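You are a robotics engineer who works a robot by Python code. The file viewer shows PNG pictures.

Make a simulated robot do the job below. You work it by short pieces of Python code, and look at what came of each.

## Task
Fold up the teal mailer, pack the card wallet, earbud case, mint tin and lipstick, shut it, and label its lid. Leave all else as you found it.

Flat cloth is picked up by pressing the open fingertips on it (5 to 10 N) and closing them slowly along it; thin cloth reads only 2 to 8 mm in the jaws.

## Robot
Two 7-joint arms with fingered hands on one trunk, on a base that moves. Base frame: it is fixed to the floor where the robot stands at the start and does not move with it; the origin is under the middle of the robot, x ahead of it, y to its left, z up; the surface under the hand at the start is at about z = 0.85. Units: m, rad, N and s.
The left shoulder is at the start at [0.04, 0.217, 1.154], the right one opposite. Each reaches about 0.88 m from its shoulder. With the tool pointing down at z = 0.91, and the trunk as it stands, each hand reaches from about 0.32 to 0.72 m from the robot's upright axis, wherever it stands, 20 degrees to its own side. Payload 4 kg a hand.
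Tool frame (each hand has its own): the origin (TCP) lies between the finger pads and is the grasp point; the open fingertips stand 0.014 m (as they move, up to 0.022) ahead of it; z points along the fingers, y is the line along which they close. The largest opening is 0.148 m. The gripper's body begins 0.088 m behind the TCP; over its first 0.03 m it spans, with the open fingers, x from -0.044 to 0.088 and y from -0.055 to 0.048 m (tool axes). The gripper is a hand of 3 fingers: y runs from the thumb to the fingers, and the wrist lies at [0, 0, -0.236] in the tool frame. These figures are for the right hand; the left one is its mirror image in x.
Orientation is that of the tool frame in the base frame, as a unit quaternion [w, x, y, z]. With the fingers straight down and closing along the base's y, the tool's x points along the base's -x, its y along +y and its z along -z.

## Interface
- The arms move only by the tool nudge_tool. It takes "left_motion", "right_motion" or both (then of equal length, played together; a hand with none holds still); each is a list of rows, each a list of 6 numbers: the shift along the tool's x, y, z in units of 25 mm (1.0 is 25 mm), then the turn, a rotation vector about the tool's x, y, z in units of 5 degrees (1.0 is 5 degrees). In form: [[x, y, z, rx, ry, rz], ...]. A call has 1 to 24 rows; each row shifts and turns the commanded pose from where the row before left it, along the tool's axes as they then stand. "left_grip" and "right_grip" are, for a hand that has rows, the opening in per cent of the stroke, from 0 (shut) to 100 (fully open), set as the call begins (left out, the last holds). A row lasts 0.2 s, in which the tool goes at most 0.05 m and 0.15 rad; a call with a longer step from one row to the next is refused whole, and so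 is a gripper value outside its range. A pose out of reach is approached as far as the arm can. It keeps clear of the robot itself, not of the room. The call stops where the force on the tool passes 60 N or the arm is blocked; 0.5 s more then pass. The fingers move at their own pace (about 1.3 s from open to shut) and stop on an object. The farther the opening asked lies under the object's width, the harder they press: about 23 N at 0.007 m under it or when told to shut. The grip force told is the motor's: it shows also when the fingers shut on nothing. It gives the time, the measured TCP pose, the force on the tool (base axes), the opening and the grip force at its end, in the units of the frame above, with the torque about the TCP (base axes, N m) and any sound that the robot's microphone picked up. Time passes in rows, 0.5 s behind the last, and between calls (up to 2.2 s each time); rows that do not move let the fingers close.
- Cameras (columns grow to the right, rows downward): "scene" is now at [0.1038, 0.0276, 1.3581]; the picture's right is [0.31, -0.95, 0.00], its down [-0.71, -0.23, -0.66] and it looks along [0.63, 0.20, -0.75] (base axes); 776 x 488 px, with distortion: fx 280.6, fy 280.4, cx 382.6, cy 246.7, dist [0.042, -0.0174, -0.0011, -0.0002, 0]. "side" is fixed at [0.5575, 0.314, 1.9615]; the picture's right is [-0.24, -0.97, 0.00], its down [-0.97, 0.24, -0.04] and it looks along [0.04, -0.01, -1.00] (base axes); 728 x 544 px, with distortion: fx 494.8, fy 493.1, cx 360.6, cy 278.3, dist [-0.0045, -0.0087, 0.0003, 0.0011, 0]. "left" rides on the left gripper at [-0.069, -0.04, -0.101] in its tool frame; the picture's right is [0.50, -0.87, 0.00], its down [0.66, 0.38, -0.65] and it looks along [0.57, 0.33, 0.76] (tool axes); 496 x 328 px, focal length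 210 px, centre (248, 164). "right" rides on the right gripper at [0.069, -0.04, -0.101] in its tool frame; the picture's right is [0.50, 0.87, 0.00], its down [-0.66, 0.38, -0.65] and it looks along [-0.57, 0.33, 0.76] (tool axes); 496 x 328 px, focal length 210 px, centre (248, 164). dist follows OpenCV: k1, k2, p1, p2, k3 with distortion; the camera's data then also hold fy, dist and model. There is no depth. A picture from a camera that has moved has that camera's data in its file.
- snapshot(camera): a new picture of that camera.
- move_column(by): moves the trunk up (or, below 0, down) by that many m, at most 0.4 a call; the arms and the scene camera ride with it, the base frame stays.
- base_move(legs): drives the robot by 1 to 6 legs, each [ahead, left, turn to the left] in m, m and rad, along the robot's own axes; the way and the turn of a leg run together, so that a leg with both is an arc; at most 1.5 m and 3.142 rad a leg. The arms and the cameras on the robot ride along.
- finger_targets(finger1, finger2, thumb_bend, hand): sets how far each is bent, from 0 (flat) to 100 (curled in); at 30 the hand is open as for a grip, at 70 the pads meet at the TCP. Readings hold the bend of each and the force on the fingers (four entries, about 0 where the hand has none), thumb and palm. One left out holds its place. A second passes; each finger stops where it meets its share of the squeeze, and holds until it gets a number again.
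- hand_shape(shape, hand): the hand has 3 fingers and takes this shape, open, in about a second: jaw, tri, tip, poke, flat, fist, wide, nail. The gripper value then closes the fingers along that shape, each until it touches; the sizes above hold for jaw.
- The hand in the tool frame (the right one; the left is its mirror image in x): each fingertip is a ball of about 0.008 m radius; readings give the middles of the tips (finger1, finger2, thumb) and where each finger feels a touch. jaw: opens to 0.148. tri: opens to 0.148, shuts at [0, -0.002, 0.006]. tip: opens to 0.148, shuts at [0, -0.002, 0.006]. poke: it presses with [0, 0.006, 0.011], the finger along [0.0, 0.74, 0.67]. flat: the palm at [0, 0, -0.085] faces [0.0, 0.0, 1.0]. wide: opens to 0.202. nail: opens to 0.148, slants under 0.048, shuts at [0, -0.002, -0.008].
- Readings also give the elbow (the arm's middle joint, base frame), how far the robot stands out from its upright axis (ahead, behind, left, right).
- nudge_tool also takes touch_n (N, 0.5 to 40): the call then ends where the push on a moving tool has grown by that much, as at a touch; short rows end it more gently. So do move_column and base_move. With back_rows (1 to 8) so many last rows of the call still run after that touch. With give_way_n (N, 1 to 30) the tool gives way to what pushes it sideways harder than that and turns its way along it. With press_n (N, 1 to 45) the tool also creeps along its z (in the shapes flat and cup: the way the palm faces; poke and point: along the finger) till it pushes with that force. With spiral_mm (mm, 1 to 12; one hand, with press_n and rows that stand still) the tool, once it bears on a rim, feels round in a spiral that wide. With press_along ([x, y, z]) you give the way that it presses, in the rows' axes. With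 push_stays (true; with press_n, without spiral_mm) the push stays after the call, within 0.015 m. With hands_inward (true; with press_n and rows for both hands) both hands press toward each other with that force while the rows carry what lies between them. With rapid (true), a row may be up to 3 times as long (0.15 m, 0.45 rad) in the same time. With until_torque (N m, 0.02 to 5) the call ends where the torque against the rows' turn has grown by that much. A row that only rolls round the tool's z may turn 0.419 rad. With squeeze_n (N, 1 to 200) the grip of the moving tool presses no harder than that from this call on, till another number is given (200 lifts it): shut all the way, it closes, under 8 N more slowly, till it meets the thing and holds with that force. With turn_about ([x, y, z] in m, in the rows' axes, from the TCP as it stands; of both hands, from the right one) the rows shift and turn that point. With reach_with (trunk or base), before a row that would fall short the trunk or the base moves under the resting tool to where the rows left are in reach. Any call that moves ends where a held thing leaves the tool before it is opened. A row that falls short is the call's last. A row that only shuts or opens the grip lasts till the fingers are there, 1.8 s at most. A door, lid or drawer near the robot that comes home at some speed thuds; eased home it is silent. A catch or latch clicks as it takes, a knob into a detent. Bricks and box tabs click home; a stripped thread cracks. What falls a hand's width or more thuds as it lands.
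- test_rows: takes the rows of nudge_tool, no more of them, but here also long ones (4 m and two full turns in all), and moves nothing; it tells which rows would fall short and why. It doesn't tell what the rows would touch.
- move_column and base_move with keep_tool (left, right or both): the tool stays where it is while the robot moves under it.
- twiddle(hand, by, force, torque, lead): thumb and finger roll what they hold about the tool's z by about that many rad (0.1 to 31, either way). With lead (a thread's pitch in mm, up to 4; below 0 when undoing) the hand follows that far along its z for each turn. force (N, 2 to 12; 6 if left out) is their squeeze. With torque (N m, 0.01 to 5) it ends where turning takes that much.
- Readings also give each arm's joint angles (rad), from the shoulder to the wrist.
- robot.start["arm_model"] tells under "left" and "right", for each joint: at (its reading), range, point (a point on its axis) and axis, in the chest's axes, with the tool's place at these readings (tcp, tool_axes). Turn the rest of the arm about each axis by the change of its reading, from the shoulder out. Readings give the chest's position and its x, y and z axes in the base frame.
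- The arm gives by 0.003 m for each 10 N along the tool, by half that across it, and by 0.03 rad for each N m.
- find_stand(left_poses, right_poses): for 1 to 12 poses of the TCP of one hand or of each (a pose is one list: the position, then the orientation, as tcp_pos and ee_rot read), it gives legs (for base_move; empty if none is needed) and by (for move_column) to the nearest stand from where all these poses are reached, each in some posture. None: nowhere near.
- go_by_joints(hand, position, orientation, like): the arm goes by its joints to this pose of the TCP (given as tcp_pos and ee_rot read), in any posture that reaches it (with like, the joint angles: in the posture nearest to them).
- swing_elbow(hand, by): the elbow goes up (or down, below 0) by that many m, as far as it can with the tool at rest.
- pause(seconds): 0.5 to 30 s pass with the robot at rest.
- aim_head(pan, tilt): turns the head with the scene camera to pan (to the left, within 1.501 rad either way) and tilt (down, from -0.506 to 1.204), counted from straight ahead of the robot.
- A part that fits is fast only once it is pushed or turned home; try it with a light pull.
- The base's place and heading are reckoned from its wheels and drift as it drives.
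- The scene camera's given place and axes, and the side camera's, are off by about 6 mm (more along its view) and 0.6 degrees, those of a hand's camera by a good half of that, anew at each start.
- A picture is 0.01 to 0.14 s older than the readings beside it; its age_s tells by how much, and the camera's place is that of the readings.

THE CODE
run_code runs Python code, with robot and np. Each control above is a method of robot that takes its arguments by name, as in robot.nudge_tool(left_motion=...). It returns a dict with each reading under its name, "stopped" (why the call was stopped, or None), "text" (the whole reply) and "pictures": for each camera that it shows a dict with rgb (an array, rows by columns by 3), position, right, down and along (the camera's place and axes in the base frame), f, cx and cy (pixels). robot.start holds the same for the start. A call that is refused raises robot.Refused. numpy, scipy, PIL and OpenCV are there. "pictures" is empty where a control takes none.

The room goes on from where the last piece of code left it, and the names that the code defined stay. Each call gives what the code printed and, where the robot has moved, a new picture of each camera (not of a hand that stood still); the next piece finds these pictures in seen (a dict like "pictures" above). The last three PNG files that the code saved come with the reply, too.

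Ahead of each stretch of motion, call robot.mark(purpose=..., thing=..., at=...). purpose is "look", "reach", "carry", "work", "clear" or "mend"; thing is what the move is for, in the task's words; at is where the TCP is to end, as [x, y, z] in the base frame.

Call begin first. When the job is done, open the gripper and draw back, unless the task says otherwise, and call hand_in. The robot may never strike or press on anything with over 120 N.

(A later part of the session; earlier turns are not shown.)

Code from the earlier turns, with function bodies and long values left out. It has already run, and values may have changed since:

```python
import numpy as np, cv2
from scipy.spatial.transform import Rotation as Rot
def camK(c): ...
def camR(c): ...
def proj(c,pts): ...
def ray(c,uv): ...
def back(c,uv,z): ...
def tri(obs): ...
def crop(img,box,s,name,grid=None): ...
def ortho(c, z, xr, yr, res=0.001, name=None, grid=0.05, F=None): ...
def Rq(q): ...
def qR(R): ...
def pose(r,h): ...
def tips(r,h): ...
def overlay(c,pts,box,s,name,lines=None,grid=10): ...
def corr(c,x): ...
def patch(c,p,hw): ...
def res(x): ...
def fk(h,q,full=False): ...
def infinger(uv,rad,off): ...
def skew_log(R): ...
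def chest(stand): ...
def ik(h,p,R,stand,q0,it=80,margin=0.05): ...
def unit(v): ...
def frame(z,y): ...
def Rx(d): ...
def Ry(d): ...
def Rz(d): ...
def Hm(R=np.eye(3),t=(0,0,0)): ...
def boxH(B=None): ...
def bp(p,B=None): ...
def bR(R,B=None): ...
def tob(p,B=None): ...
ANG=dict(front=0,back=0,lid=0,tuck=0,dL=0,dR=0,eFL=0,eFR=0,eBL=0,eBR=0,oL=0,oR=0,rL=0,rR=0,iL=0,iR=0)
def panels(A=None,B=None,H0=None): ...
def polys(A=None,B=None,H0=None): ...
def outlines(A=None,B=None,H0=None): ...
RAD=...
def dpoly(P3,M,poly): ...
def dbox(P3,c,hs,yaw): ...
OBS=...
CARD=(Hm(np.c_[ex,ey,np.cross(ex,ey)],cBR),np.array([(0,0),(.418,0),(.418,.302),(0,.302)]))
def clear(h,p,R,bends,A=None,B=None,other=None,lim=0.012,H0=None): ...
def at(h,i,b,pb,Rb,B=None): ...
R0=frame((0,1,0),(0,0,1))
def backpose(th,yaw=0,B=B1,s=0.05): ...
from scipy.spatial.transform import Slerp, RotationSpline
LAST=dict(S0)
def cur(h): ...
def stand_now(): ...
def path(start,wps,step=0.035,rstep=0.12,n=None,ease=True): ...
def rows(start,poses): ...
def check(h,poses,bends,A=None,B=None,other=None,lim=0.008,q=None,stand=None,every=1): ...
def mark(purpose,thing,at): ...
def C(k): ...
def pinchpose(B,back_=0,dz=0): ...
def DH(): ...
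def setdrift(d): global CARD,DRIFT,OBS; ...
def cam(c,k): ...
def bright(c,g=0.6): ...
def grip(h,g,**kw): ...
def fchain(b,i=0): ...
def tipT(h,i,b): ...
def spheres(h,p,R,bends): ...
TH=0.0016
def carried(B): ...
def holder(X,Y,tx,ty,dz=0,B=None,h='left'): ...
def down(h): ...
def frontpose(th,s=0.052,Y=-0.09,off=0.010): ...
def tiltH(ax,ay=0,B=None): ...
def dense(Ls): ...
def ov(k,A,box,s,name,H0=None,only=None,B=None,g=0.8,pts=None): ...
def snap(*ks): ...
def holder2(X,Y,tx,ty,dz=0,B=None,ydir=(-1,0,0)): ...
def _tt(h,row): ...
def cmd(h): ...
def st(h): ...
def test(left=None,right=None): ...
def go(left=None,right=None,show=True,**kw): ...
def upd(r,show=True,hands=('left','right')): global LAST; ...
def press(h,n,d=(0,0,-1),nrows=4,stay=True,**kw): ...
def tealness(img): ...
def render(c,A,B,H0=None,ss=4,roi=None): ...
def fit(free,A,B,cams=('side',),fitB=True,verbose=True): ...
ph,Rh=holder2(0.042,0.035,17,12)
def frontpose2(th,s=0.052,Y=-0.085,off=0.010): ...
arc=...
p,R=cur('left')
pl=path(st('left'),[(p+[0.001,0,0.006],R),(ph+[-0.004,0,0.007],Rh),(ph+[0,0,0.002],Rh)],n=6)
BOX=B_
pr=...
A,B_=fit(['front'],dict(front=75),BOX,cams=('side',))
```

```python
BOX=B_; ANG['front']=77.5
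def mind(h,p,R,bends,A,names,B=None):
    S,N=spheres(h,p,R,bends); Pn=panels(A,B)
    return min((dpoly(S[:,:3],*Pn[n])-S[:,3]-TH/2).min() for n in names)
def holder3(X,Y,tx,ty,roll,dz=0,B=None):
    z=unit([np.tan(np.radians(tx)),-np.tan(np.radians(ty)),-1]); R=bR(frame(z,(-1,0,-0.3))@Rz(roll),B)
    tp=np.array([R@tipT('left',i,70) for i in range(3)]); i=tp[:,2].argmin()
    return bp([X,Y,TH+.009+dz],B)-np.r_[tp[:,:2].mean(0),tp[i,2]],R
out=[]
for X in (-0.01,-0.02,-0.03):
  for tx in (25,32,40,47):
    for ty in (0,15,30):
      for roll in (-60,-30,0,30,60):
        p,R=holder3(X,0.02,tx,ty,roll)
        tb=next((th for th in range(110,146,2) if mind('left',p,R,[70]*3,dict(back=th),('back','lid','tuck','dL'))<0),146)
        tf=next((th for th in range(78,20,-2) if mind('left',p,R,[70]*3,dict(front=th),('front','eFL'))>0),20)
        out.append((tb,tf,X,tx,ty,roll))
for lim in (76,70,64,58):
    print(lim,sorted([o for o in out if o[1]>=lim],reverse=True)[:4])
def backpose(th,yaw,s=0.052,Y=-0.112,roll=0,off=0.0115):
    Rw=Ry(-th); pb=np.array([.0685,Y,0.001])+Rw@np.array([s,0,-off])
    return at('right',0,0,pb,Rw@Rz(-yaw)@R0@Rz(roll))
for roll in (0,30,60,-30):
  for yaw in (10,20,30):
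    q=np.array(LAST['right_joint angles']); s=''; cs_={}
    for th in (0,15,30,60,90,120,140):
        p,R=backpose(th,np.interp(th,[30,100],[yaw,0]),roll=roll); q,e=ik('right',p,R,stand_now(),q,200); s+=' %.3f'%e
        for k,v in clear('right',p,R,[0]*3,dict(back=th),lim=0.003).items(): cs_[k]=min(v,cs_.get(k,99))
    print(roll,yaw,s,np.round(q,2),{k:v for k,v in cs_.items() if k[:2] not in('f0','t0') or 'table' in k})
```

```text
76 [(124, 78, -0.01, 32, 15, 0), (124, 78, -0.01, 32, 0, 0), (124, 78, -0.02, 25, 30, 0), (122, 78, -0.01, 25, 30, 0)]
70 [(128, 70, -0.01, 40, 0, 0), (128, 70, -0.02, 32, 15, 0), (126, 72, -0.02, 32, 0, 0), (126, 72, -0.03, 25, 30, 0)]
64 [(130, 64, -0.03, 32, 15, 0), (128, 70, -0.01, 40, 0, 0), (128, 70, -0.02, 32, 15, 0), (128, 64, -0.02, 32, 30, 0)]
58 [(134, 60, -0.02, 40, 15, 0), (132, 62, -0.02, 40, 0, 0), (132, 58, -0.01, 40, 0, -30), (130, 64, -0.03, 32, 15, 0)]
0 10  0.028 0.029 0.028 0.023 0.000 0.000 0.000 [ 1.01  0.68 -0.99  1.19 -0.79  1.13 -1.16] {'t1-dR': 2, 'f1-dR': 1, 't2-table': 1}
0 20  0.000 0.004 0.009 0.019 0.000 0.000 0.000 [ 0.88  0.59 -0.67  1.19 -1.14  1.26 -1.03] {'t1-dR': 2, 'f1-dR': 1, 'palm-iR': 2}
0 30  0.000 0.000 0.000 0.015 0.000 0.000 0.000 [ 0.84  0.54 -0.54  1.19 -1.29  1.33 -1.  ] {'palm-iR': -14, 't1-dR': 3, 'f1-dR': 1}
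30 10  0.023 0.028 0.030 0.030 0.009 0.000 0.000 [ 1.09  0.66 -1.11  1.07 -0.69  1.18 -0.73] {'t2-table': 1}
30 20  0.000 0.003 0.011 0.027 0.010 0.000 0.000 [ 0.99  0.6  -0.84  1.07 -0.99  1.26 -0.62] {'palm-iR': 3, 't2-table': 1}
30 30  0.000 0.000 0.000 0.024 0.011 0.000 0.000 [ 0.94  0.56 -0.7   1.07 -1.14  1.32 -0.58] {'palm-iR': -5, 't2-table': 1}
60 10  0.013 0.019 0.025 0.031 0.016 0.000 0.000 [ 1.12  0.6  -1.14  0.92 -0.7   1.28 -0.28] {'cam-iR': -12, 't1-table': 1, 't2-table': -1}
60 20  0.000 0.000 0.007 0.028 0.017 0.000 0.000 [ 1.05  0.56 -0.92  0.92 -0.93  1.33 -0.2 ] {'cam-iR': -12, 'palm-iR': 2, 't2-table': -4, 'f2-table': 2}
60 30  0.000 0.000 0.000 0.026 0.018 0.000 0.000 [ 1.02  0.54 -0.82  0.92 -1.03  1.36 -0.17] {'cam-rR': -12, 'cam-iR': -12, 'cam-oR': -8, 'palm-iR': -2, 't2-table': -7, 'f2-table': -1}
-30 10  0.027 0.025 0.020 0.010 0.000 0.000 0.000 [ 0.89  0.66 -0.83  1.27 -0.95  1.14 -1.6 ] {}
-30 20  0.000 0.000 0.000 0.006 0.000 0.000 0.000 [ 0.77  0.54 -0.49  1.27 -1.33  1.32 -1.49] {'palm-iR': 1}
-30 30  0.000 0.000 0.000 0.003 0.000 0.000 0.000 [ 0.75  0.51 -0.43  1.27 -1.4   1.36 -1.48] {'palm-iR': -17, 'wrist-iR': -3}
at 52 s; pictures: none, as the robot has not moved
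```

```python
Rw_=bR(Rz(-12)@R0)
def tcp_at(pb,R,off=(0,-0.002,0.006)): return bp(pb)-R@np.array(off),R
w1=tcp_at([-0.125,-0.175,0.045],bR(Rz(-8)@R0)); w2=tcp_at([-0.10,-0.215,0.004],Rw_); w3=tcp_at([0.03,-0.222,0.001],Rw_)
pr=path(st('right'),[w1,w2,w3],step=0.03); print(len(pr))
check('right',pr,[52]*3,lim=0.006)
p,R=cur('left')
ph,Rh=holder3(0.02,0.02,30,15,0,dz=0.012)
pl=path(st('left'),[(p+[0,0,0.008],R),(ph,Rh)],n=7)
check('left',pl[2:],[70]*3,lim=0.006)
if test(left=pl,right=pr):
    mark('reach','teal mailer',w3[0])
    r=go(left=pl,right=pr,right_grip=36)
    r=grip('right',0)
```

```text
12
11 [ 0.749 -0.254  0.854] ik 0.000 [ 0.62  0.71 -0.51  1.23 -1.07  1.19  1.28] {}
4 [ 0.706 -0.008  0.881] ik 0.000 [ 1.25  0.33 -1.04  1.46 -2.62  1.68  0.23] {}
t 56.0 stopped: None
  left p [0.7054, -0.009, 0.8811] F [0.3, 0.1, 0.8] T [0.01, 0.02, 0.0] gap 0.0 bend [71.0, 71.0, 70.0] ff [0.0, 0.0, 0.1, 0.0, 0.0, 0.0] q [ 1.29  0.34 -1.08  1.48 -2.58  1.66  0.27]
  right p [0.7495, -0.2531, 0.8553] F [-0.5, -0.3, -0.6] T [-0.01, 0.0, -0.01] gap 0.0519 bend [56.0, 55.0, 56.0] ff [0.0, 0.0, 0.0, 0.0, 0.0, 0.1] q [ 0.62  0.73 -0.52  1.25 -1.05  1.17  1.28]
   left miss mm [-0.5 -1.1 -0.2] deg [0.  0.  0.3] elbow [0.355, 0.1692, 0.9994]
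   right miss mm [0.8 0.5 1.3] deg [-0.1 -0.1  0. ] elbow [0.4701, -0.5994, 0.8684]
t 58.3 stopped: None
  ( left [0.7055, -0.009, 0.881] F [-0.3, -0.9, 0.4] )
  right p [0.7496, -0.2531, 0.8553] F [-0.6, -0.9, 0.0] T [0.02, 0.0, 0.0] gap 0.0024 bend [71.0, 71.0, 69.0] ff [0.1, 0.1, 0.0, 0.1, 16.3, 0.0] q [ 0.62  0.73 -0.52  1.25 -1.05  1.17  1.28]
[[0.0051, 0.0043, 0.0048], [-0.0061, 0.004, 0.0054], [0.0003, -0.0091, 0.0062]] 23.0
at 58 s; pictures: scene, right, left, side
```

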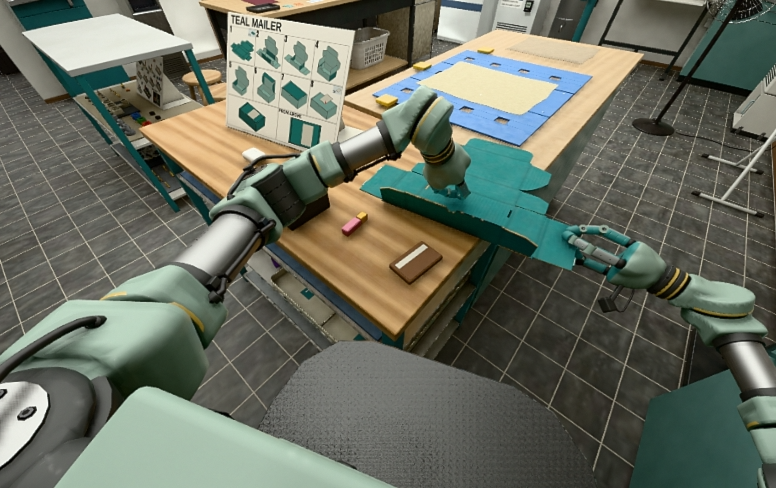

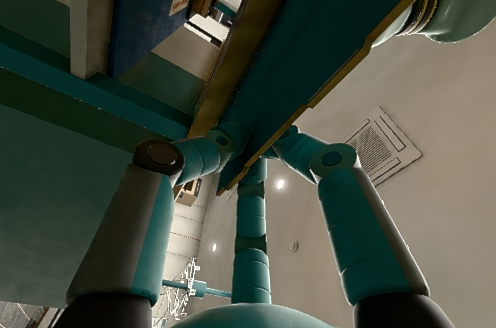

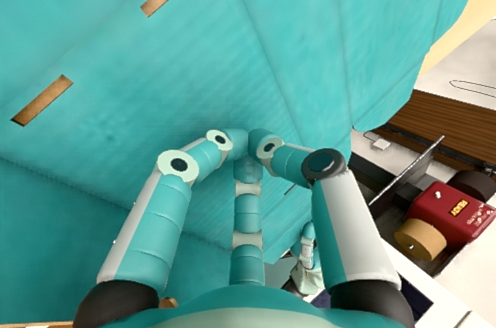

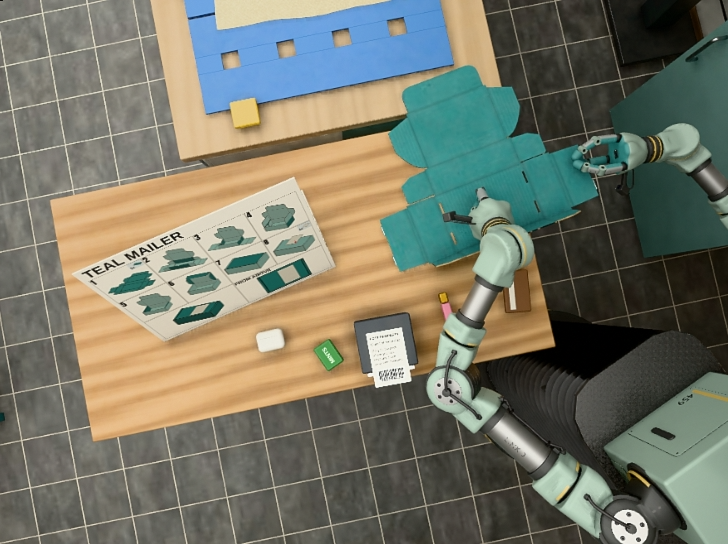

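```python
def armpts(h,q,stand=None):
    c,Cm=chest(stand or stand_now()); P_,RR,pts,axs=fk(h,q,True); pts=c+pts@Cm.T
    return np.vstack([np.linspace(pts[1],pts[3],10),np.linspace(pts[3],pts[5],10)]),pts[3]
def armclear(h,q,stand=None,rad=0.058):
    S,e=armpts(h,q,stand); o={k:round(1000*(dbox(S,*OBS[k]).min()-rad)) for k in('table','printer','label')}
    o['card']=round(1000*(dpoly(S,*CARD).min()-rad)); return np.round(e,3),o
print(armclear('left',LAST['left_joint angles']))
B2=[0.658,-0.035,-3.0]
p,R=st('right'); G=np.linalg.inv(boxH(BOX))@Hm(R,p)
us=np.linspace(0,1,9)[1:]; us=us*us*(3-2*us)
Bs=[list(np.array(BOX)+(np.array(B2)-BOX)*u) for u in us]
pr=[carried(B) for B in Bs]
pl=[holder3(0.02-0.022*u,0.02,30+2*u,15,0,dz=0.012,B=B) for B,u in zip(Bs,us)]
q=check('left',pl,[70]*3,B=B2,lim=0.0); print(armclear('left',q))
ph,Rh=holder3(-0.02,0.02,38,15,0,B=B2); q2,e=ik('left',ph,Rh,stand_now(),q); print(armclear('left',q2))
if test(left=pl,right=pr):
    mark('carry','teal mailer',pr[-1][0])
    r=go(left=pl,right=pr)
    snap('side'); A,BOX=fit(['front'],dict(front=77),B2); print(armclear('left',LAST['left_joint angles']))
    ov('side',A,(370,55,620,320),4.2,'a.png')
```

```text
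(array([0.357, 0.169, 1.   ]), {'table': 91, 'printer': 41, 'label': 44, 'card': 291})
7 [ 0.654 -0.014  0.881] ik 0.000 [ 1.22  0.46 -1.06  1.7  -2.51  1.64  0.19] {}
(array([0.324, 0.203, 0.983]), {'table': 76, 'printer': 34, 'label': 22, 'card': 294})
(array([0.298, 0.216, 0.957]), {'table': 59, 'printer': 30, 'label': 18, 'card': 301})
t 60.3 stopped: None
  left p [0.6548, -0.014, 0.8814] F [-0.1, -0.2, -0.9] T [-0.01, -0.02, 0.01] gap 0.0 bend [71.0, 71.0, 70.0] ff [0.0, 0.1, 0.0, 0.0, 0.0, 0.1] q [ 1.23  0.46 -1.07  1.7  -2.51  1.63  0.2 ]
  right p [0.6757, -0.2658, 0.8551] F [0.3, -0.5, 0.0] T [-0.04, 0.0, -0.01] gap 0.0029 bend [71.0, 71.0, 69.0] ff [0.0, 0.1, 0.0, 0.0, 21.7, 0.1] q [ 0.25  0.85 -0.36  1.78 -1.04  0.66  1.61]
   left miss mm [ 0.8 -0.4  0.1] deg [ 0.  -0.1  0.3] elbow [0.322, 0.2008, 0.9848]
   right miss mm [ 1.  -1.5  0.2] deg [-0.3  0.1  0.1] elbow [0.3913, -0.6658, 0.847]
box [ 0.6603 -0.0382 -3.8465] {'front': 76.7}
(array([0.325, 0.202, 0.987]), {'table': 80, 'printer': 37, 'label': 25, 'card': 297})
at 60 s; pictures: scene, right, left, side, a.png
```

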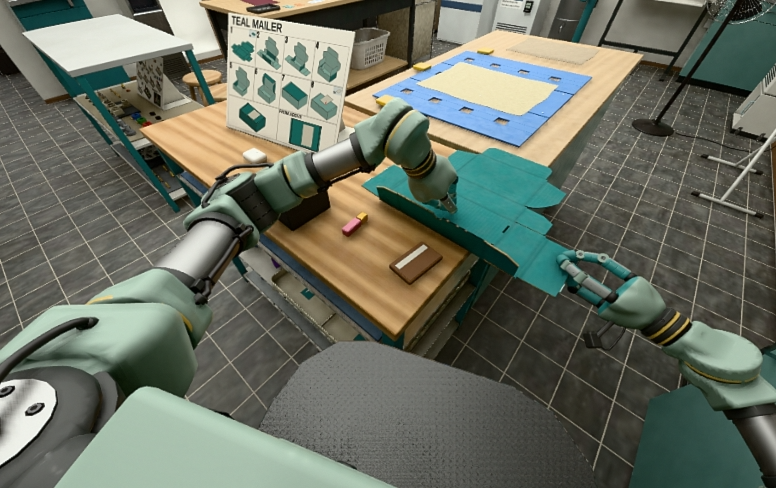

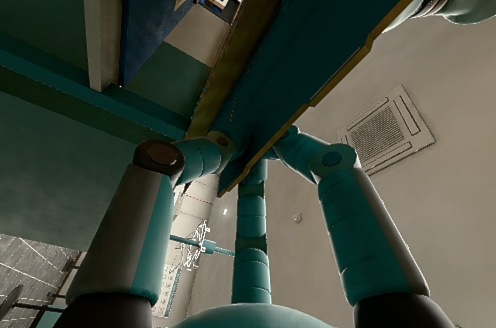

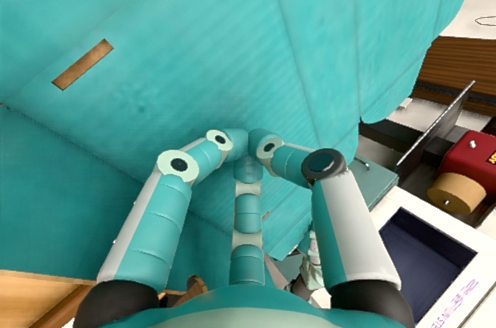

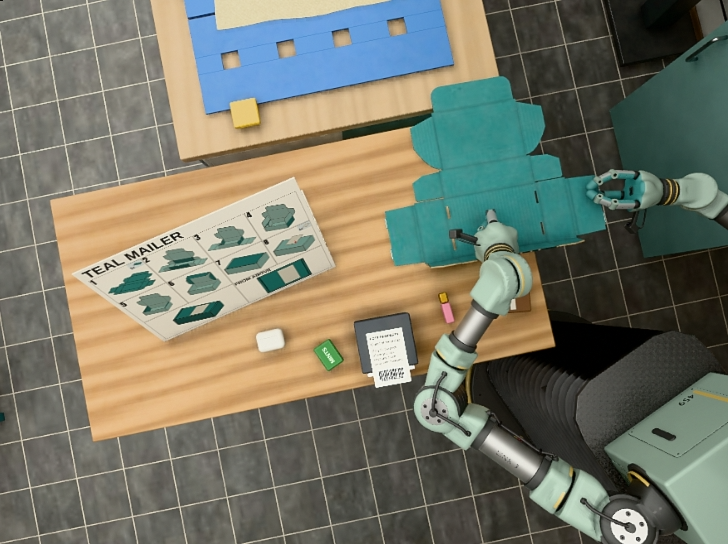

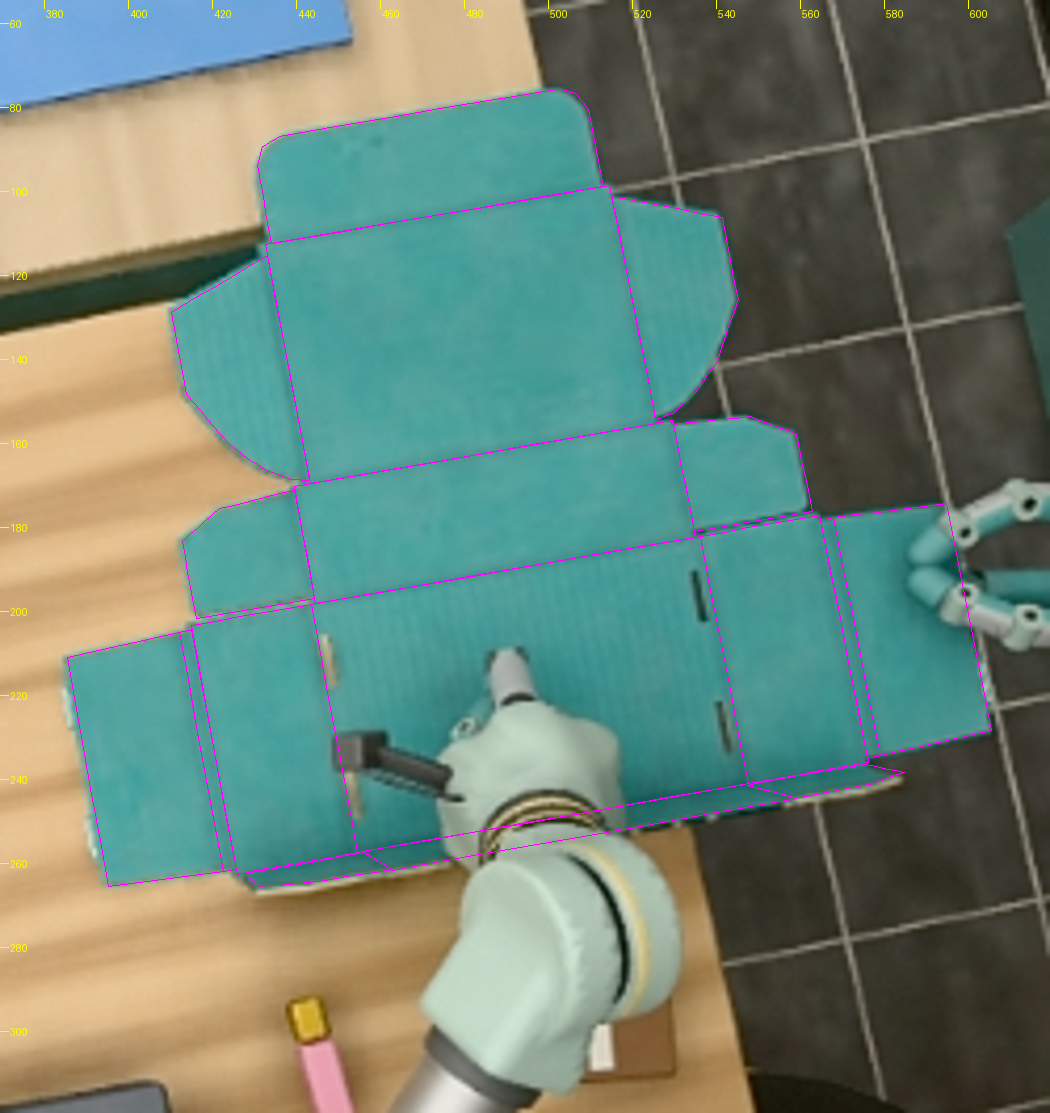

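```python
for X,tx,ty in ((-0.005,32,5),(-0.005,42,5),(-0.005,50,5),(-0.01,45,0),(-0.01,50,0)):
    p,R=holder3(X,0.02,tx,ty,0)
    tb=next((th for th in range(110,146,2) if mind('left',p,R,[70]*3,dict(back=th),('back','lid','tuck','dL'))<0),146)
    tf=next((th for th in range(78,20,-2) if mind('left',p,R,[70]*3,dict(front=th),('front','eFL'))>0),20)
    q,e=ik('left',p,R,stand_now(),LAST['left_joint angles']); print(X,tx,ty,tb,tf,np.round(q,2),armclear('left',q))
ths=(0,5,12,20,28,36,44,52,60,68,76,84,92,100,108,114,118)
def bpose(th,Y=None,off=0.011):
    return backpose(th,np.interp(th,[20,100],[12,0]),s=0.051,Y=np.interp(th,[40,80],[-0.092,-0.08]) if Y is None else Y,roll=3,off=off)
arcb=[bpose(th) for th in ths]
pa=bpose(0,Y=-0.20,off=0.02); pb0=bpose(0,off=0.018)
p,R=st('right')
w1=(np.r_[pa[0][:2]+[-0.012,-0.02],p[2]],pa[1])
pr=path(st('right'),[w1,pa,pb0],step=0.03); print(len(pr))
q=check('right',pr,[0]*3,lim=0.004)
q=check('right',arcb,[0]*3,A=lambda i:dict(back=ths[i]),lim=0.0,q=q)
print(test(right=pr+arcb[:24-len(pr)]),test(right=[pb0]+arcb+[bpose(130),bpose(140)]))
```

```text
-0.005 32 5 122 78 [ 1.27  0.43 -1.18  1.74 -2.66  1.69  0.26] (array([0.335, 0.194, 0.994]), {'table': 86, 'printer': 40, 'label': 30, 'card': 304})
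-0.005 42 5 130 54 [ 1.18  0.49 -1.16  1.88 -2.81  1.59  0.38] (array([0.314, 0.206, 0.967]), {'table': 63, 'printer': 32, 'label': 18, 'card': 307})
-0.005 50 5 134 40 [ 1.51  0.57 -1.71  1.97 -2.81  1.16  0.99] (array([0.312, 0.232, 1.061]), {'table': 111, 'printer': 83, 'label': 81, 'card': 326})
-0.01 45 0 132 48 [ 1.39  0.53 -1.49  1.95 -2.81  1.43  0.7 ] (array([0.319, 0.221, 1.027]), {'table': 120, 'printer': 65, 'label': 56, 'card': 321})
-0.01 50 0 136 38 [ 1.76  0.48 -2.03  1.98 -2.81  1.06  1.28] (array([0.33 , 0.211, 1.134]), {'table': 115, 'printer': 133, 'label': 140, 'card': 346})
11
10 [ 0.799 -0.161  0.814] ik 0.000 [ 0.68  0.47 -0.53  1.06 -1.12  0.9   1.37] {}
0 [ 0.799 -0.161  0.821] ik 0.000  {'f0-eBR': 0}
1 [ 0.802 -0.161  0.828] ik 0.000  {'f0-eBR': 0}
2 [ 0.804 -0.161  0.838] ik 0.000  {'f0-eBR': 0}
3 [ 0.805 -0.161  0.849] ik 0.000  {'f0-eBR': 0}
4 [ 0.805 -0.161  0.861] ik 0.000  {'f0-eBR': 0}
5 [ 0.803 -0.16   0.873] ik 0.000  {'f0-eBR': 0}
6 [ 0.8   -0.158  0.885] ik 0.000  {'f0-eBR': 0}
7 [ 0.795 -0.155  0.896] ik 0.000  {'f0-eBR': 0}
8 [ 0.789 -0.151  0.906] ik 0.000  {'f0-eBR': 0}
9 [ 0.781 -0.148  0.915] ik 0.000  {'f0-eBR': 0}
10 [ 0.772 -0.144  0.923] ik 0.000  {'f0-eBR': 0}
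11 [ 0.762 -0.141  0.93 ] ik 0.000  {'f0-eBR': 0}
12 [ 0.75  -0.14   0.935] ik 0.000  {'f0-eBR': 0}
13 [ 0.739 -0.139  0.938] ik 0.000  {'f0-eBR': 0}
14 [ 0.727 -0.138  0.94 ] ik 0.000  {'f0-eBR': 0}
15 [ 0.717 -0.137  0.94 ] ik 0.000  {'f0-eBR': 0}
16 [ 0.711 -0.137  0.939] ik 0.000 [ 0.69  0.56 -0.47  1.55 -1.44  0.96 -0.15] {'f0-eBR': 0}
True True
at 60 s; pictures: scene, side
```

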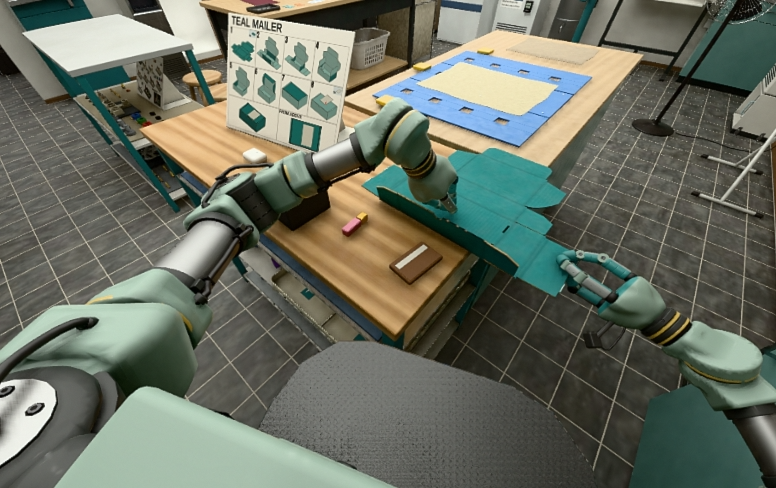

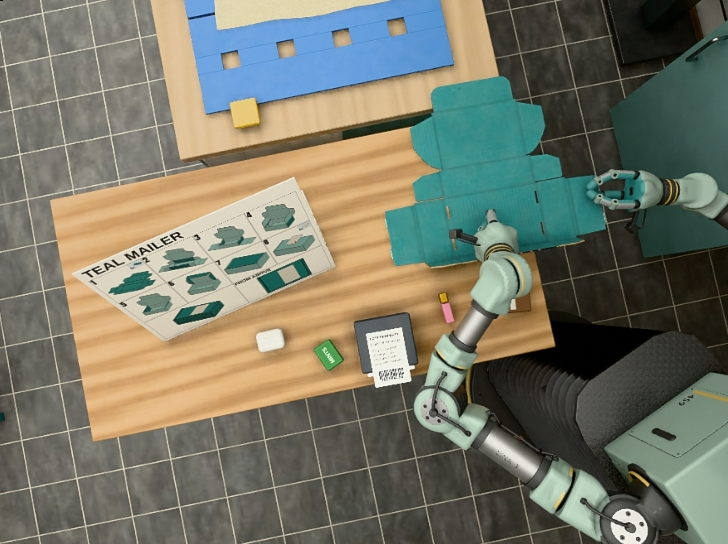

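```python
ph,Rh=holder3(-0.018,0.02,23,13,0,dz=0.001)
print({k:v for k,v in clear('left',ph,Rh,[70]*3).items() if 'front' in k})
pl=path(st('left'),[(ph+[0,0,0.004],Rh),(ph,Rh)],n=4)
mark('reach','base of the teal mailer',ph)
r=go(left=pl,show=False)
r=press('left',25,nrows=5)
print(tob(tips(r,'left')))
mark('reach','back wall of the teal mailer',pb0[0])
r=upd(robot.hand_shape(shape='flat',hand='right'),hands=['right']); print(r['right_fingertips'])
```

```text
{'f0-front': 8, 'f1-front': 9}
t 62.8 stopped: None
  left p [0.6399, -0.0158, 0.8677] F [-3.6, 0.9, 23.7] T [-0.09, -0.01, 0.0] gap 0.0 bend [72.0, 71.0, 70.0] ff [0.0, 0.0, 0.0, 0.0, 0.0, 0.0] q [ 1.28  0.44 -1.13  1.62 -2.43  1.72  0.11]
  ( right [0.6738, -0.2652, 0.8558] F [2.8, 0.1, 0.4] )
[[-0.0205  0.0238  0.0106]
 [-0.0199  0.0145  0.0128]
 [-0.0124  0.0196  0.0152]]
t 63.7 stopped: None
  ( left [0.6418, -0.016, 0.8672] F [-4.9, 2.1, 23.8] )
  right p [0.672, -0.2687, 0.8526] F [1.8, -7.0, -6.0] T [-0.29, 0.03, -0.04] gap 0.1418 bend [60.0, 59.0, 70.0] ff [5.7, 9.5, 0.0, 0.0, 21.1, 0.0] q [ 0.25  0.85 -0.37  1.77 -1.04  0.66  1.6 ]
[[0.0096, 0.0201, 0.0143], [-0.0116, 0.0211, 0.0152], [-0.0001, 0.0047, 0.0081]]
at 64 s; pictures: scene, right, left, side
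```

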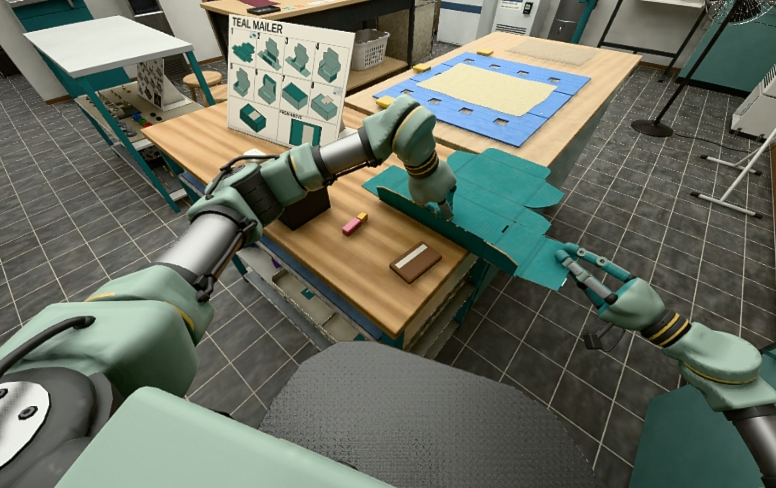

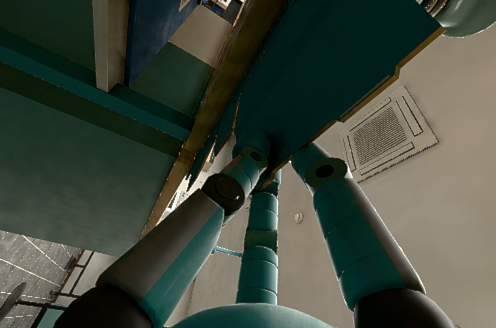

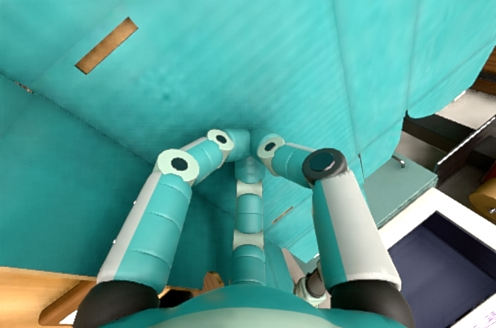

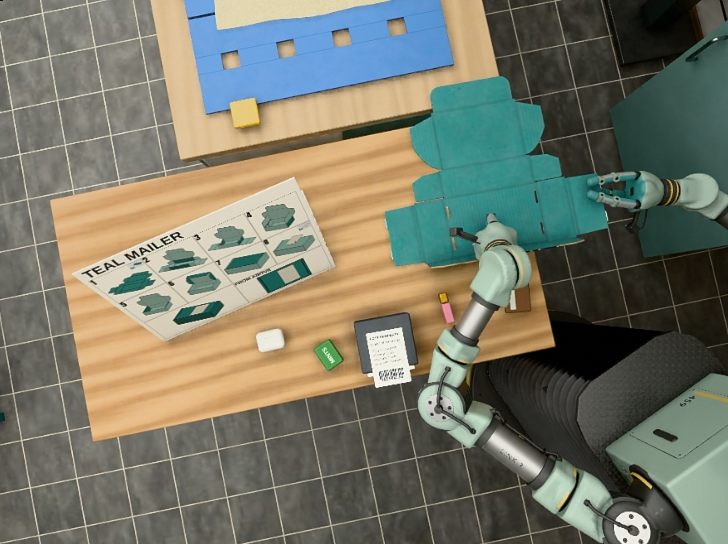

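```python
mark('clear','teal mailer',cur('right')[0])
r=upd(robot.finger_targets(thumb_bend=52,hand='right'),hands=['right']); print(r['right_fingertips'],r['right_shape'])
```

```text
t 66.2 stopped: None
  ( left [0.6415, -0.016, 0.8669] F [-1.8, 1.1, 25.0] )
  right p [0.6726, -0.2654, 0.856] F [-0.5, 0.5, 0.3] T [0.03, -0.03, -0.01] gap 0.0338 bend [60.0, 61.0, 34.0] ff [0.0, 0.1, 0.0, 0.0, 0.0, 0.1] q [ 0.25  0.84 -0.36  1.77 -1.03  0.67  1.59]
[[0.0147, 0.0106, 0.0152], [-0.016, 0.0051, 0.0152], [-0.0003, -0.0363, 0.0103]] fingers
at 66 s; pictures: scene, right, side
```

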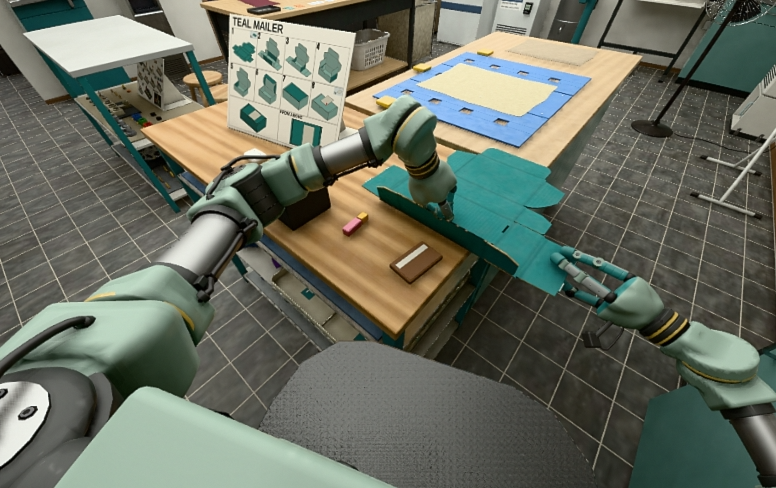

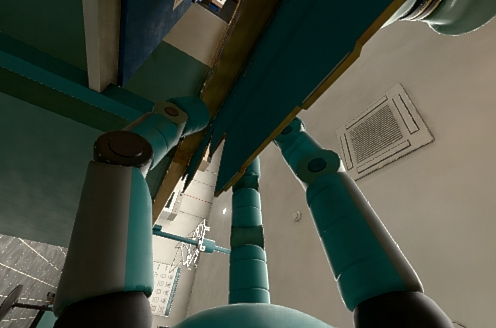

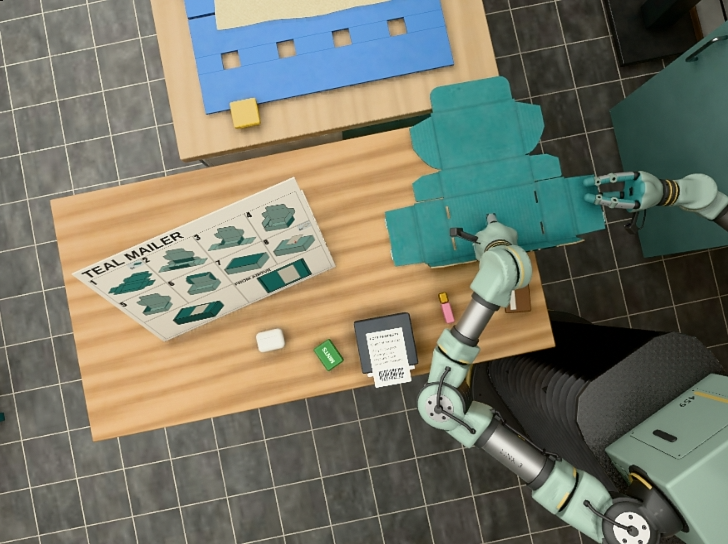

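```python
def chain3(h,i,b):
    if np.ndim(b):
        a=RAD[h][i]*.037+[0,0,-.095]; return a+np.outer([0,.5,.8,1],np.array(b)-a)
    r,z=fchain(b,i); return np.outer(r,RAD[h][i])+np.outer(z,[0,0,1])
def tipT(h,i,b): return chain3(h,i,b)[-1]
def spheres(h,p,R,bends):
    S=[];N=[]
    for i,b in enumerate(bends):
        Cn=chain3(h,i,b)
        for k in range(3):
            for t in np.linspace(0,1,(8,5,4)[k])[:-1]: S.append(np.r_[Cn[k]+t*(Cn[k+1]-Cn[k]),(.0105,.0095,.0088)[k]]); N.append('f%d'%i)
        S.append(np.r_[Cn[3],.0085]); N.append('t%d'%i)
    for z in (-.102,-.122):
        for a in range(0,360,30): S.append([.031*np.cos(np.radians(a)),.032*np.sin(np.radians(a)),z,.016]); N.append('palm')
    S.append([0,0,-.102,.016]); N.append('palm')
    for z,r in ((-.15,.036),(-.18,.04),(-.21,.05),(-.236,.055)): S.append([0,0,z,r]); N.append('wrist')
    sx=1 if h=='right' else -1
    S.append([sx*.073,-.042,-.106,.017]); N.append('cam'); S.append([sx*.052,-.03,-.115,.012]); N.append('cam')
    S=np.array(S); S[:,:3]=p+S[:,:3]@R.T
    return S,np.array(N)
A,BOX=fit(['front','oR'],dict(front=77),BOX)
ft=np.array(LAST['right_fingertips']); BR=[ft[0],ft[1],54]
def bpose(th,Y=None,off=0.0095,s=0.056):
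    Rw=Ry(-th); Y=np.interp(th,[40,80],[-0.088,-0.075]) if Y is None else Y
    pb=np.array([.0685,Y,0.001])+Rw@np.array([s,0,-off])
    return at('right',0,BR[0],pb,Rw@Rz(-np.interp(th,[20,100],[6,0]))@Rx(11)@R0@Rz(np.interp(th,[90,130],[-8,10])))
ths=(0,5,12,20,28,36,44,52,60,68,76,84,92,100,108,114,118)
arcb=[bpose(th) for th in ths]
pa=bpose(0,Y=-0.205,off=0.02); pb0=bpose(0,off=0.017)
p,R=st('right')
w0=(p+[0.004,-0.004,0.008],R); w1=(np.r_[pa[0][:2]+[-0.012,-0.025],p[2]+0.008],R)
pr=path(st('right'),[w0,w1,pa,pb0],step=0.03); print(len(pr))
q=check('right',pr,BR,lim=0.003)
ph2,Rh2=holder3(-0.018,0.02,34,13,0)
q=check('right',arcb[::2]+[bpose(130),bpose(140)],BR,A=lambda i:dict(back=(ths[::2]+(130,140))[i]),lim=0.003,q=q,other=('left',ph2,Rh2,[70]*3))
print(test(right=pr+arcb[:24-len(pr)]),test(right=[pb0]+arcb+[bpose(130),bpose(140)]))
q,e=ik('left',ph2,Rh2,stand_now(),LAST['left_joint angles']); print(armclear('left',q))
```

```text
box [ 0.6609 -0.0372 -3.6564] {'front': 76.8, 'oR': 0.7}
12
11 [ 0.793 -0.149  0.824] ik 0.000 [ 0.75  0.35 -0.45  0.75 -1.06  1.26  0.79] {}
0 [ 0.793 -0.149  0.831] ik 0.000  {'t0-back': 0, 'f0-back': 1, 't1-lid': 1, 'f1-dR': 1, 'f0-eBR': 2, 'f1-lid': 2, 't1-dR': 2}
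1 [ 0.796 -0.149  0.846] ik 0.000  {'t0-back': 0, 'f0-back': 1, 't1-lid': 1, 'f1-dR': 1, 'f0-eBR': 2, 'f1-lid': 2, 't1-dR': 2}
2 [ 0.795 -0.149  0.867] ik 0.000  {'t0-back': 0, 'f0-back': 1, 't1-lid': 1, 'f1-dR': 1, 'f0-eBR': 2, 'f1-lid': 2, 't1-dR': 2}
3 [ 0.788 -0.147  0.886] ik 0.000  {'t0-back': 0, 'f0-back': 1, 't1-lid': 1, 'f1-lid': 1, 'f1-dR': 1, 'f0-eBR': 2}
4 [ 0.777 -0.14   0.903] ik 0.000  {'t0-back': 0, 'f0-back': 1, 't1-lid': 1, 'f1-lid': 1, 'f1-dR': 2}
5 [ 0.761 -0.134  0.916] ik 0.000  {'t0-back': 0, 'f0-back': 1, 't1-lid': 1, 'f1-lid': 1, 'f1-dR': 2}
6 [ 0.742 -0.131  0.924] ik 0.000  {'t0-back': 0, 'f0-back': 1, 't1-lid': 2, 'f1-lid': 2, 'f1-dR': 2}
7 [ 0.724 -0.129  0.926] ik 0.000  {'t0-back': 0, 'f0-back': 1, 'f0-eBR': 3}
8 [ 0.712 -0.128  0.925] ik 0.000  {'t0-back': 0, 'f0-back': 1, 'f0-eBR': 3}
9 [ 0.699 -0.127  0.921] ik 0.000  {'t0-back': 0, 'f0-back': 1, 'f0-eBR': 2}
10 [ 0.687 -0.127  0.915] ik 0.000 [ 0.75  0.56 -0.54  1.53 -1.53  1.12 -0.42] {'t0-back': 0, 'f0-back': 1, 'f0-eBR': 2}
True True
(array([0.312, 0.21 , 0.975]), {'table': 71, 'printer': 34, 'label': 21, 'card': 299})
at 66 s; pictures: scene, side
```

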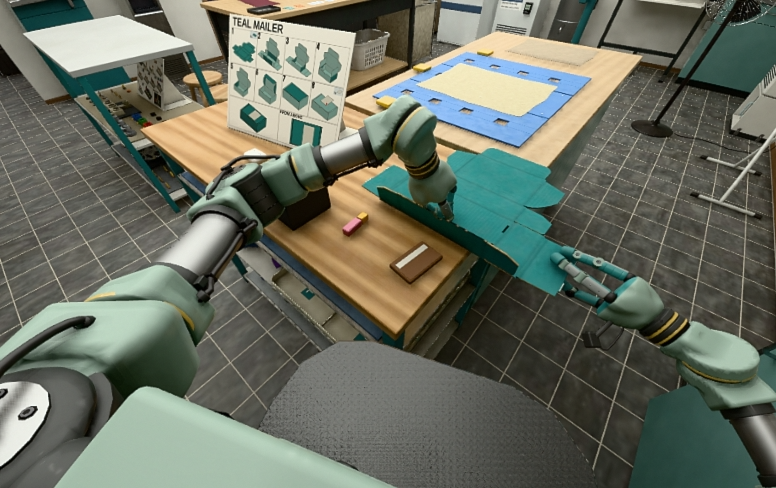

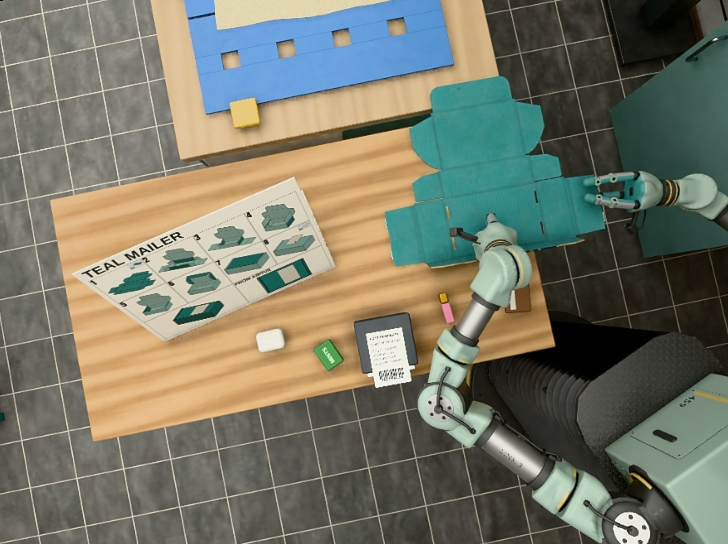

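```python
def turn_in_place(h,R2,n,pt=(0,0.003,0.006),shift=(0,0,0)):
    p,R=st(h); c=p+R@np.array(pt); u=np.arange(1,n+1)/n; u=u*u*(3-2*u) if n>3 else u
    return [(c+np.array(shift)*t-Ri@np.array(pt),Ri) for t,Ri in zip(u,Slerp([0,1],Rot.from_matrix([R,R2]))(u).as_matrix())]
def pressmove(h,poses,n,d=(0,0,-1),stay=True,**kw):
    return go(**{h:poses},press_n=n,press_along=[float(x) for x in st(h)[1].T@unit(d)],push_stays=stay,**kw)
mark('work','base of the teal mailer',ph2)
r=pressmove('left',turn_in_place('left',Rh2,4),30); print(tob(tips(r,'left')))
mark('work','back wall of the teal mailer',arcb[-1][0])
r=go(right=pr+arcb[:7]); print(tob(tips(r,'right')))
```

```text
t 67.6 stopped: None
  left p [0.6381, -0.0165, 0.8654] F [-7.3, 0.8, 27.6] T [0.08, 0.05, 0.01] gap 0.0 bend [72.0, 71.0, 70.0] ff [0.4, 0.0, 0.0, 0.1, 0.0, 0.1] q [ 1.18  0.5  -1.09  1.8  -2.58  1.59  0.26]
  ( right [0.6722, -0.2653, 0.8563] F [0.7, -0.6, 0.6] )
   left miss mm [-2.  -0.5 13.1] deg [-0.1 -1.  -0. ] elbow [0.3062, 0.2111, 0.9702]
[[-0.0209  0.0229  0.0107]
 [-0.0206  0.0124  0.0115]
 [-0.0125  0.0183  0.0143]]
t 72.0 stopped: None
  ( left [0.6383, -0.0164, 0.8653] F [-7.2, 0.8, 28.3] )
  right p [0.7892, -0.1483, 0.8877] F [1.3, -1.7, -4.8] T [0.06, -0.03, 0.02] gap 0.0338 bend [61.0, 63.0, 52.0] ff [1.8, 2.4, 0.1, 0.0, 0.0, 0.1] q [ 0.91  0.37 -0.52  0.67 -1.14  1.49  0.06]
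   right miss mm [ 1.  -1.6  1.3] deg [ 0.2  0.1 -0.1] elbow [0.5262, -0.4587, 0.8952]
[[ 0.1188 -0.088   0.0312]
 [ 0.1401 -0.0907  0.0509]
 [ 0.1634 -0.0924  0.0159]]
at 72 s; pictures: scene, right, left, side
```

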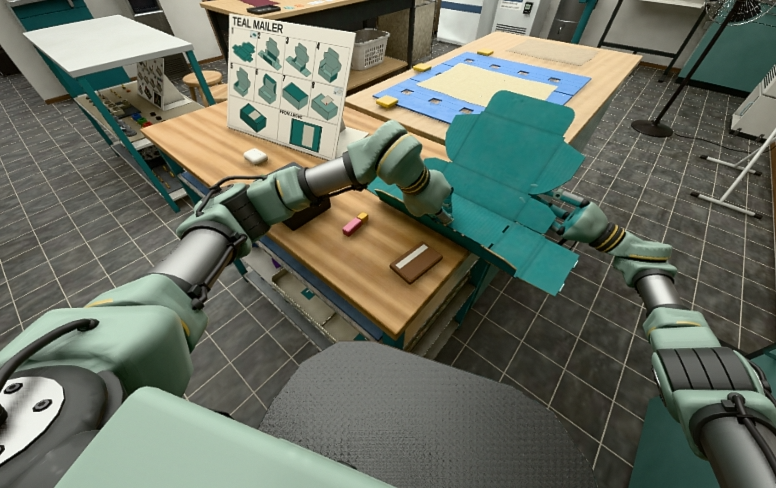

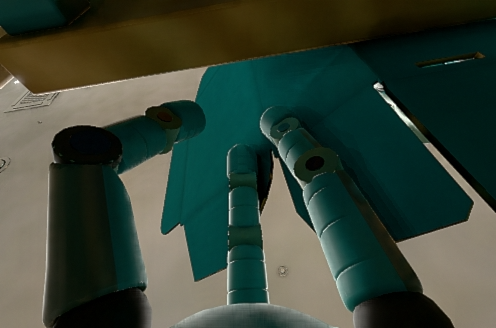

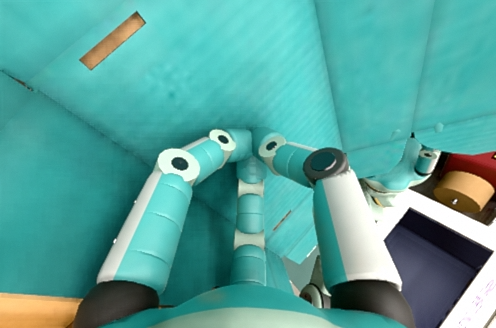

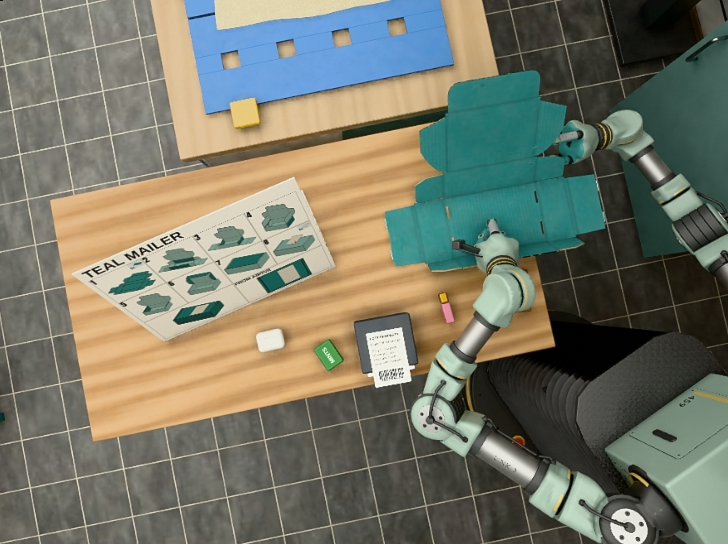

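```python
arc2=[bpose(th) for th in (48,55,63,71,79,87,94,101,108,114,120,124,126)]
r=go(right=arc2); print(tob(tips(r,'right')))
```

```text
t 74.8 stopped: stopped in row 12 (right hand): the held thing left the tool; the commanded pose is now the measured one
  ( left [0.6383, -0.0164, 0.8652] F [-7.0, 0.1, 28.2] )
  right p [0.7192, -0.1283, 0.9285] F [2.2, -0.2, -0.4] T [-0.06, -0.08, 0.01] gap 0.0321 bend [61.0, 61.0, 52.0] ff [2.4, 0.1, 0.0, 0.0, 0.0, 0.1] q [ 0.85  0.52 -0.54  1.29 -1.41  1.26 -0.33]
   right miss mm [16.  -0.7  6.1] deg [1.6 6.1 0.5] elbow [0.5151, -0.5127, 0.8894]
[[ 0.0617 -0.0748  0.0604]
 [ 0.0506 -0.074   0.0897]
 [ 0.0964 -0.0765  0.0906]]
at 75 s; pictures: scene, right, side
```

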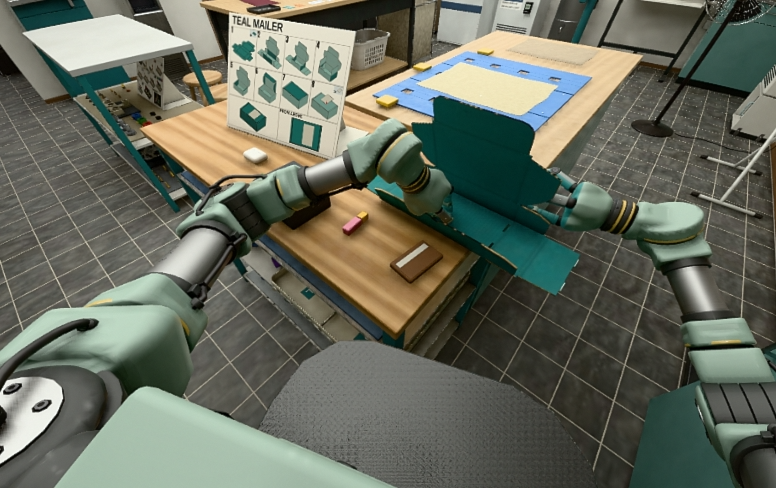

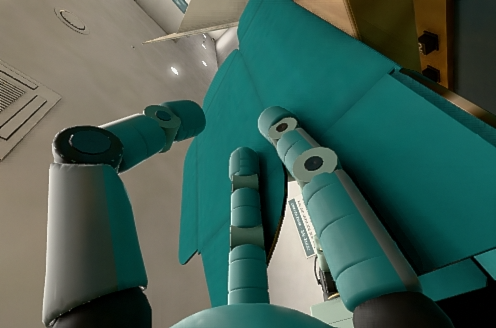

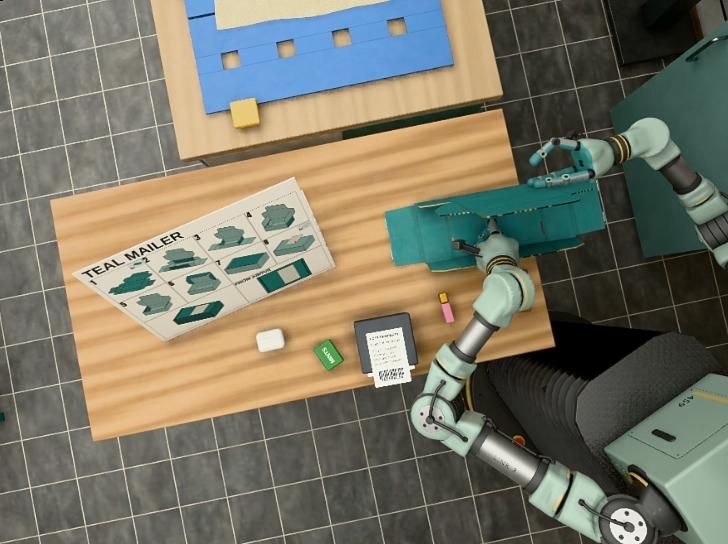

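```python
arc2=[bpose(th) for th in (110,115,121,126,130,133,135)]
r=go(right=arc2); print(tob(tips(r,'right')))
snap('left')
```

```text
t 76.7 stopped: None
  ( left [0.6383, -0.0164, 0.8652] F [-6.5, 0.6, 28.3] )
  right p [0.6938, -0.1252, 0.9223] F [3.5, -0.2, 2.0] T [-0.04, -0.1, 0.02] gap 0.0324 bend [61.0, 61.0, 43.0] ff [3.5, 0.1, 0.1, 0.0, 0.1, 0.0] q [ 0.79  0.56 -0.55  1.48 -1.49  1.14 -0.37]
   right miss mm [0.8 1.7 4. ] deg [ 0.2 -0.3  0. ] elbow [0.5019, -0.53, 0.8763]
[[ 0.041  -0.0733  0.0544]
 [ 0.0227 -0.0722  0.0798]
 [ 0.0693 -0.0732  0.0928]]
at 77 s; pictures: scene, right, side
```

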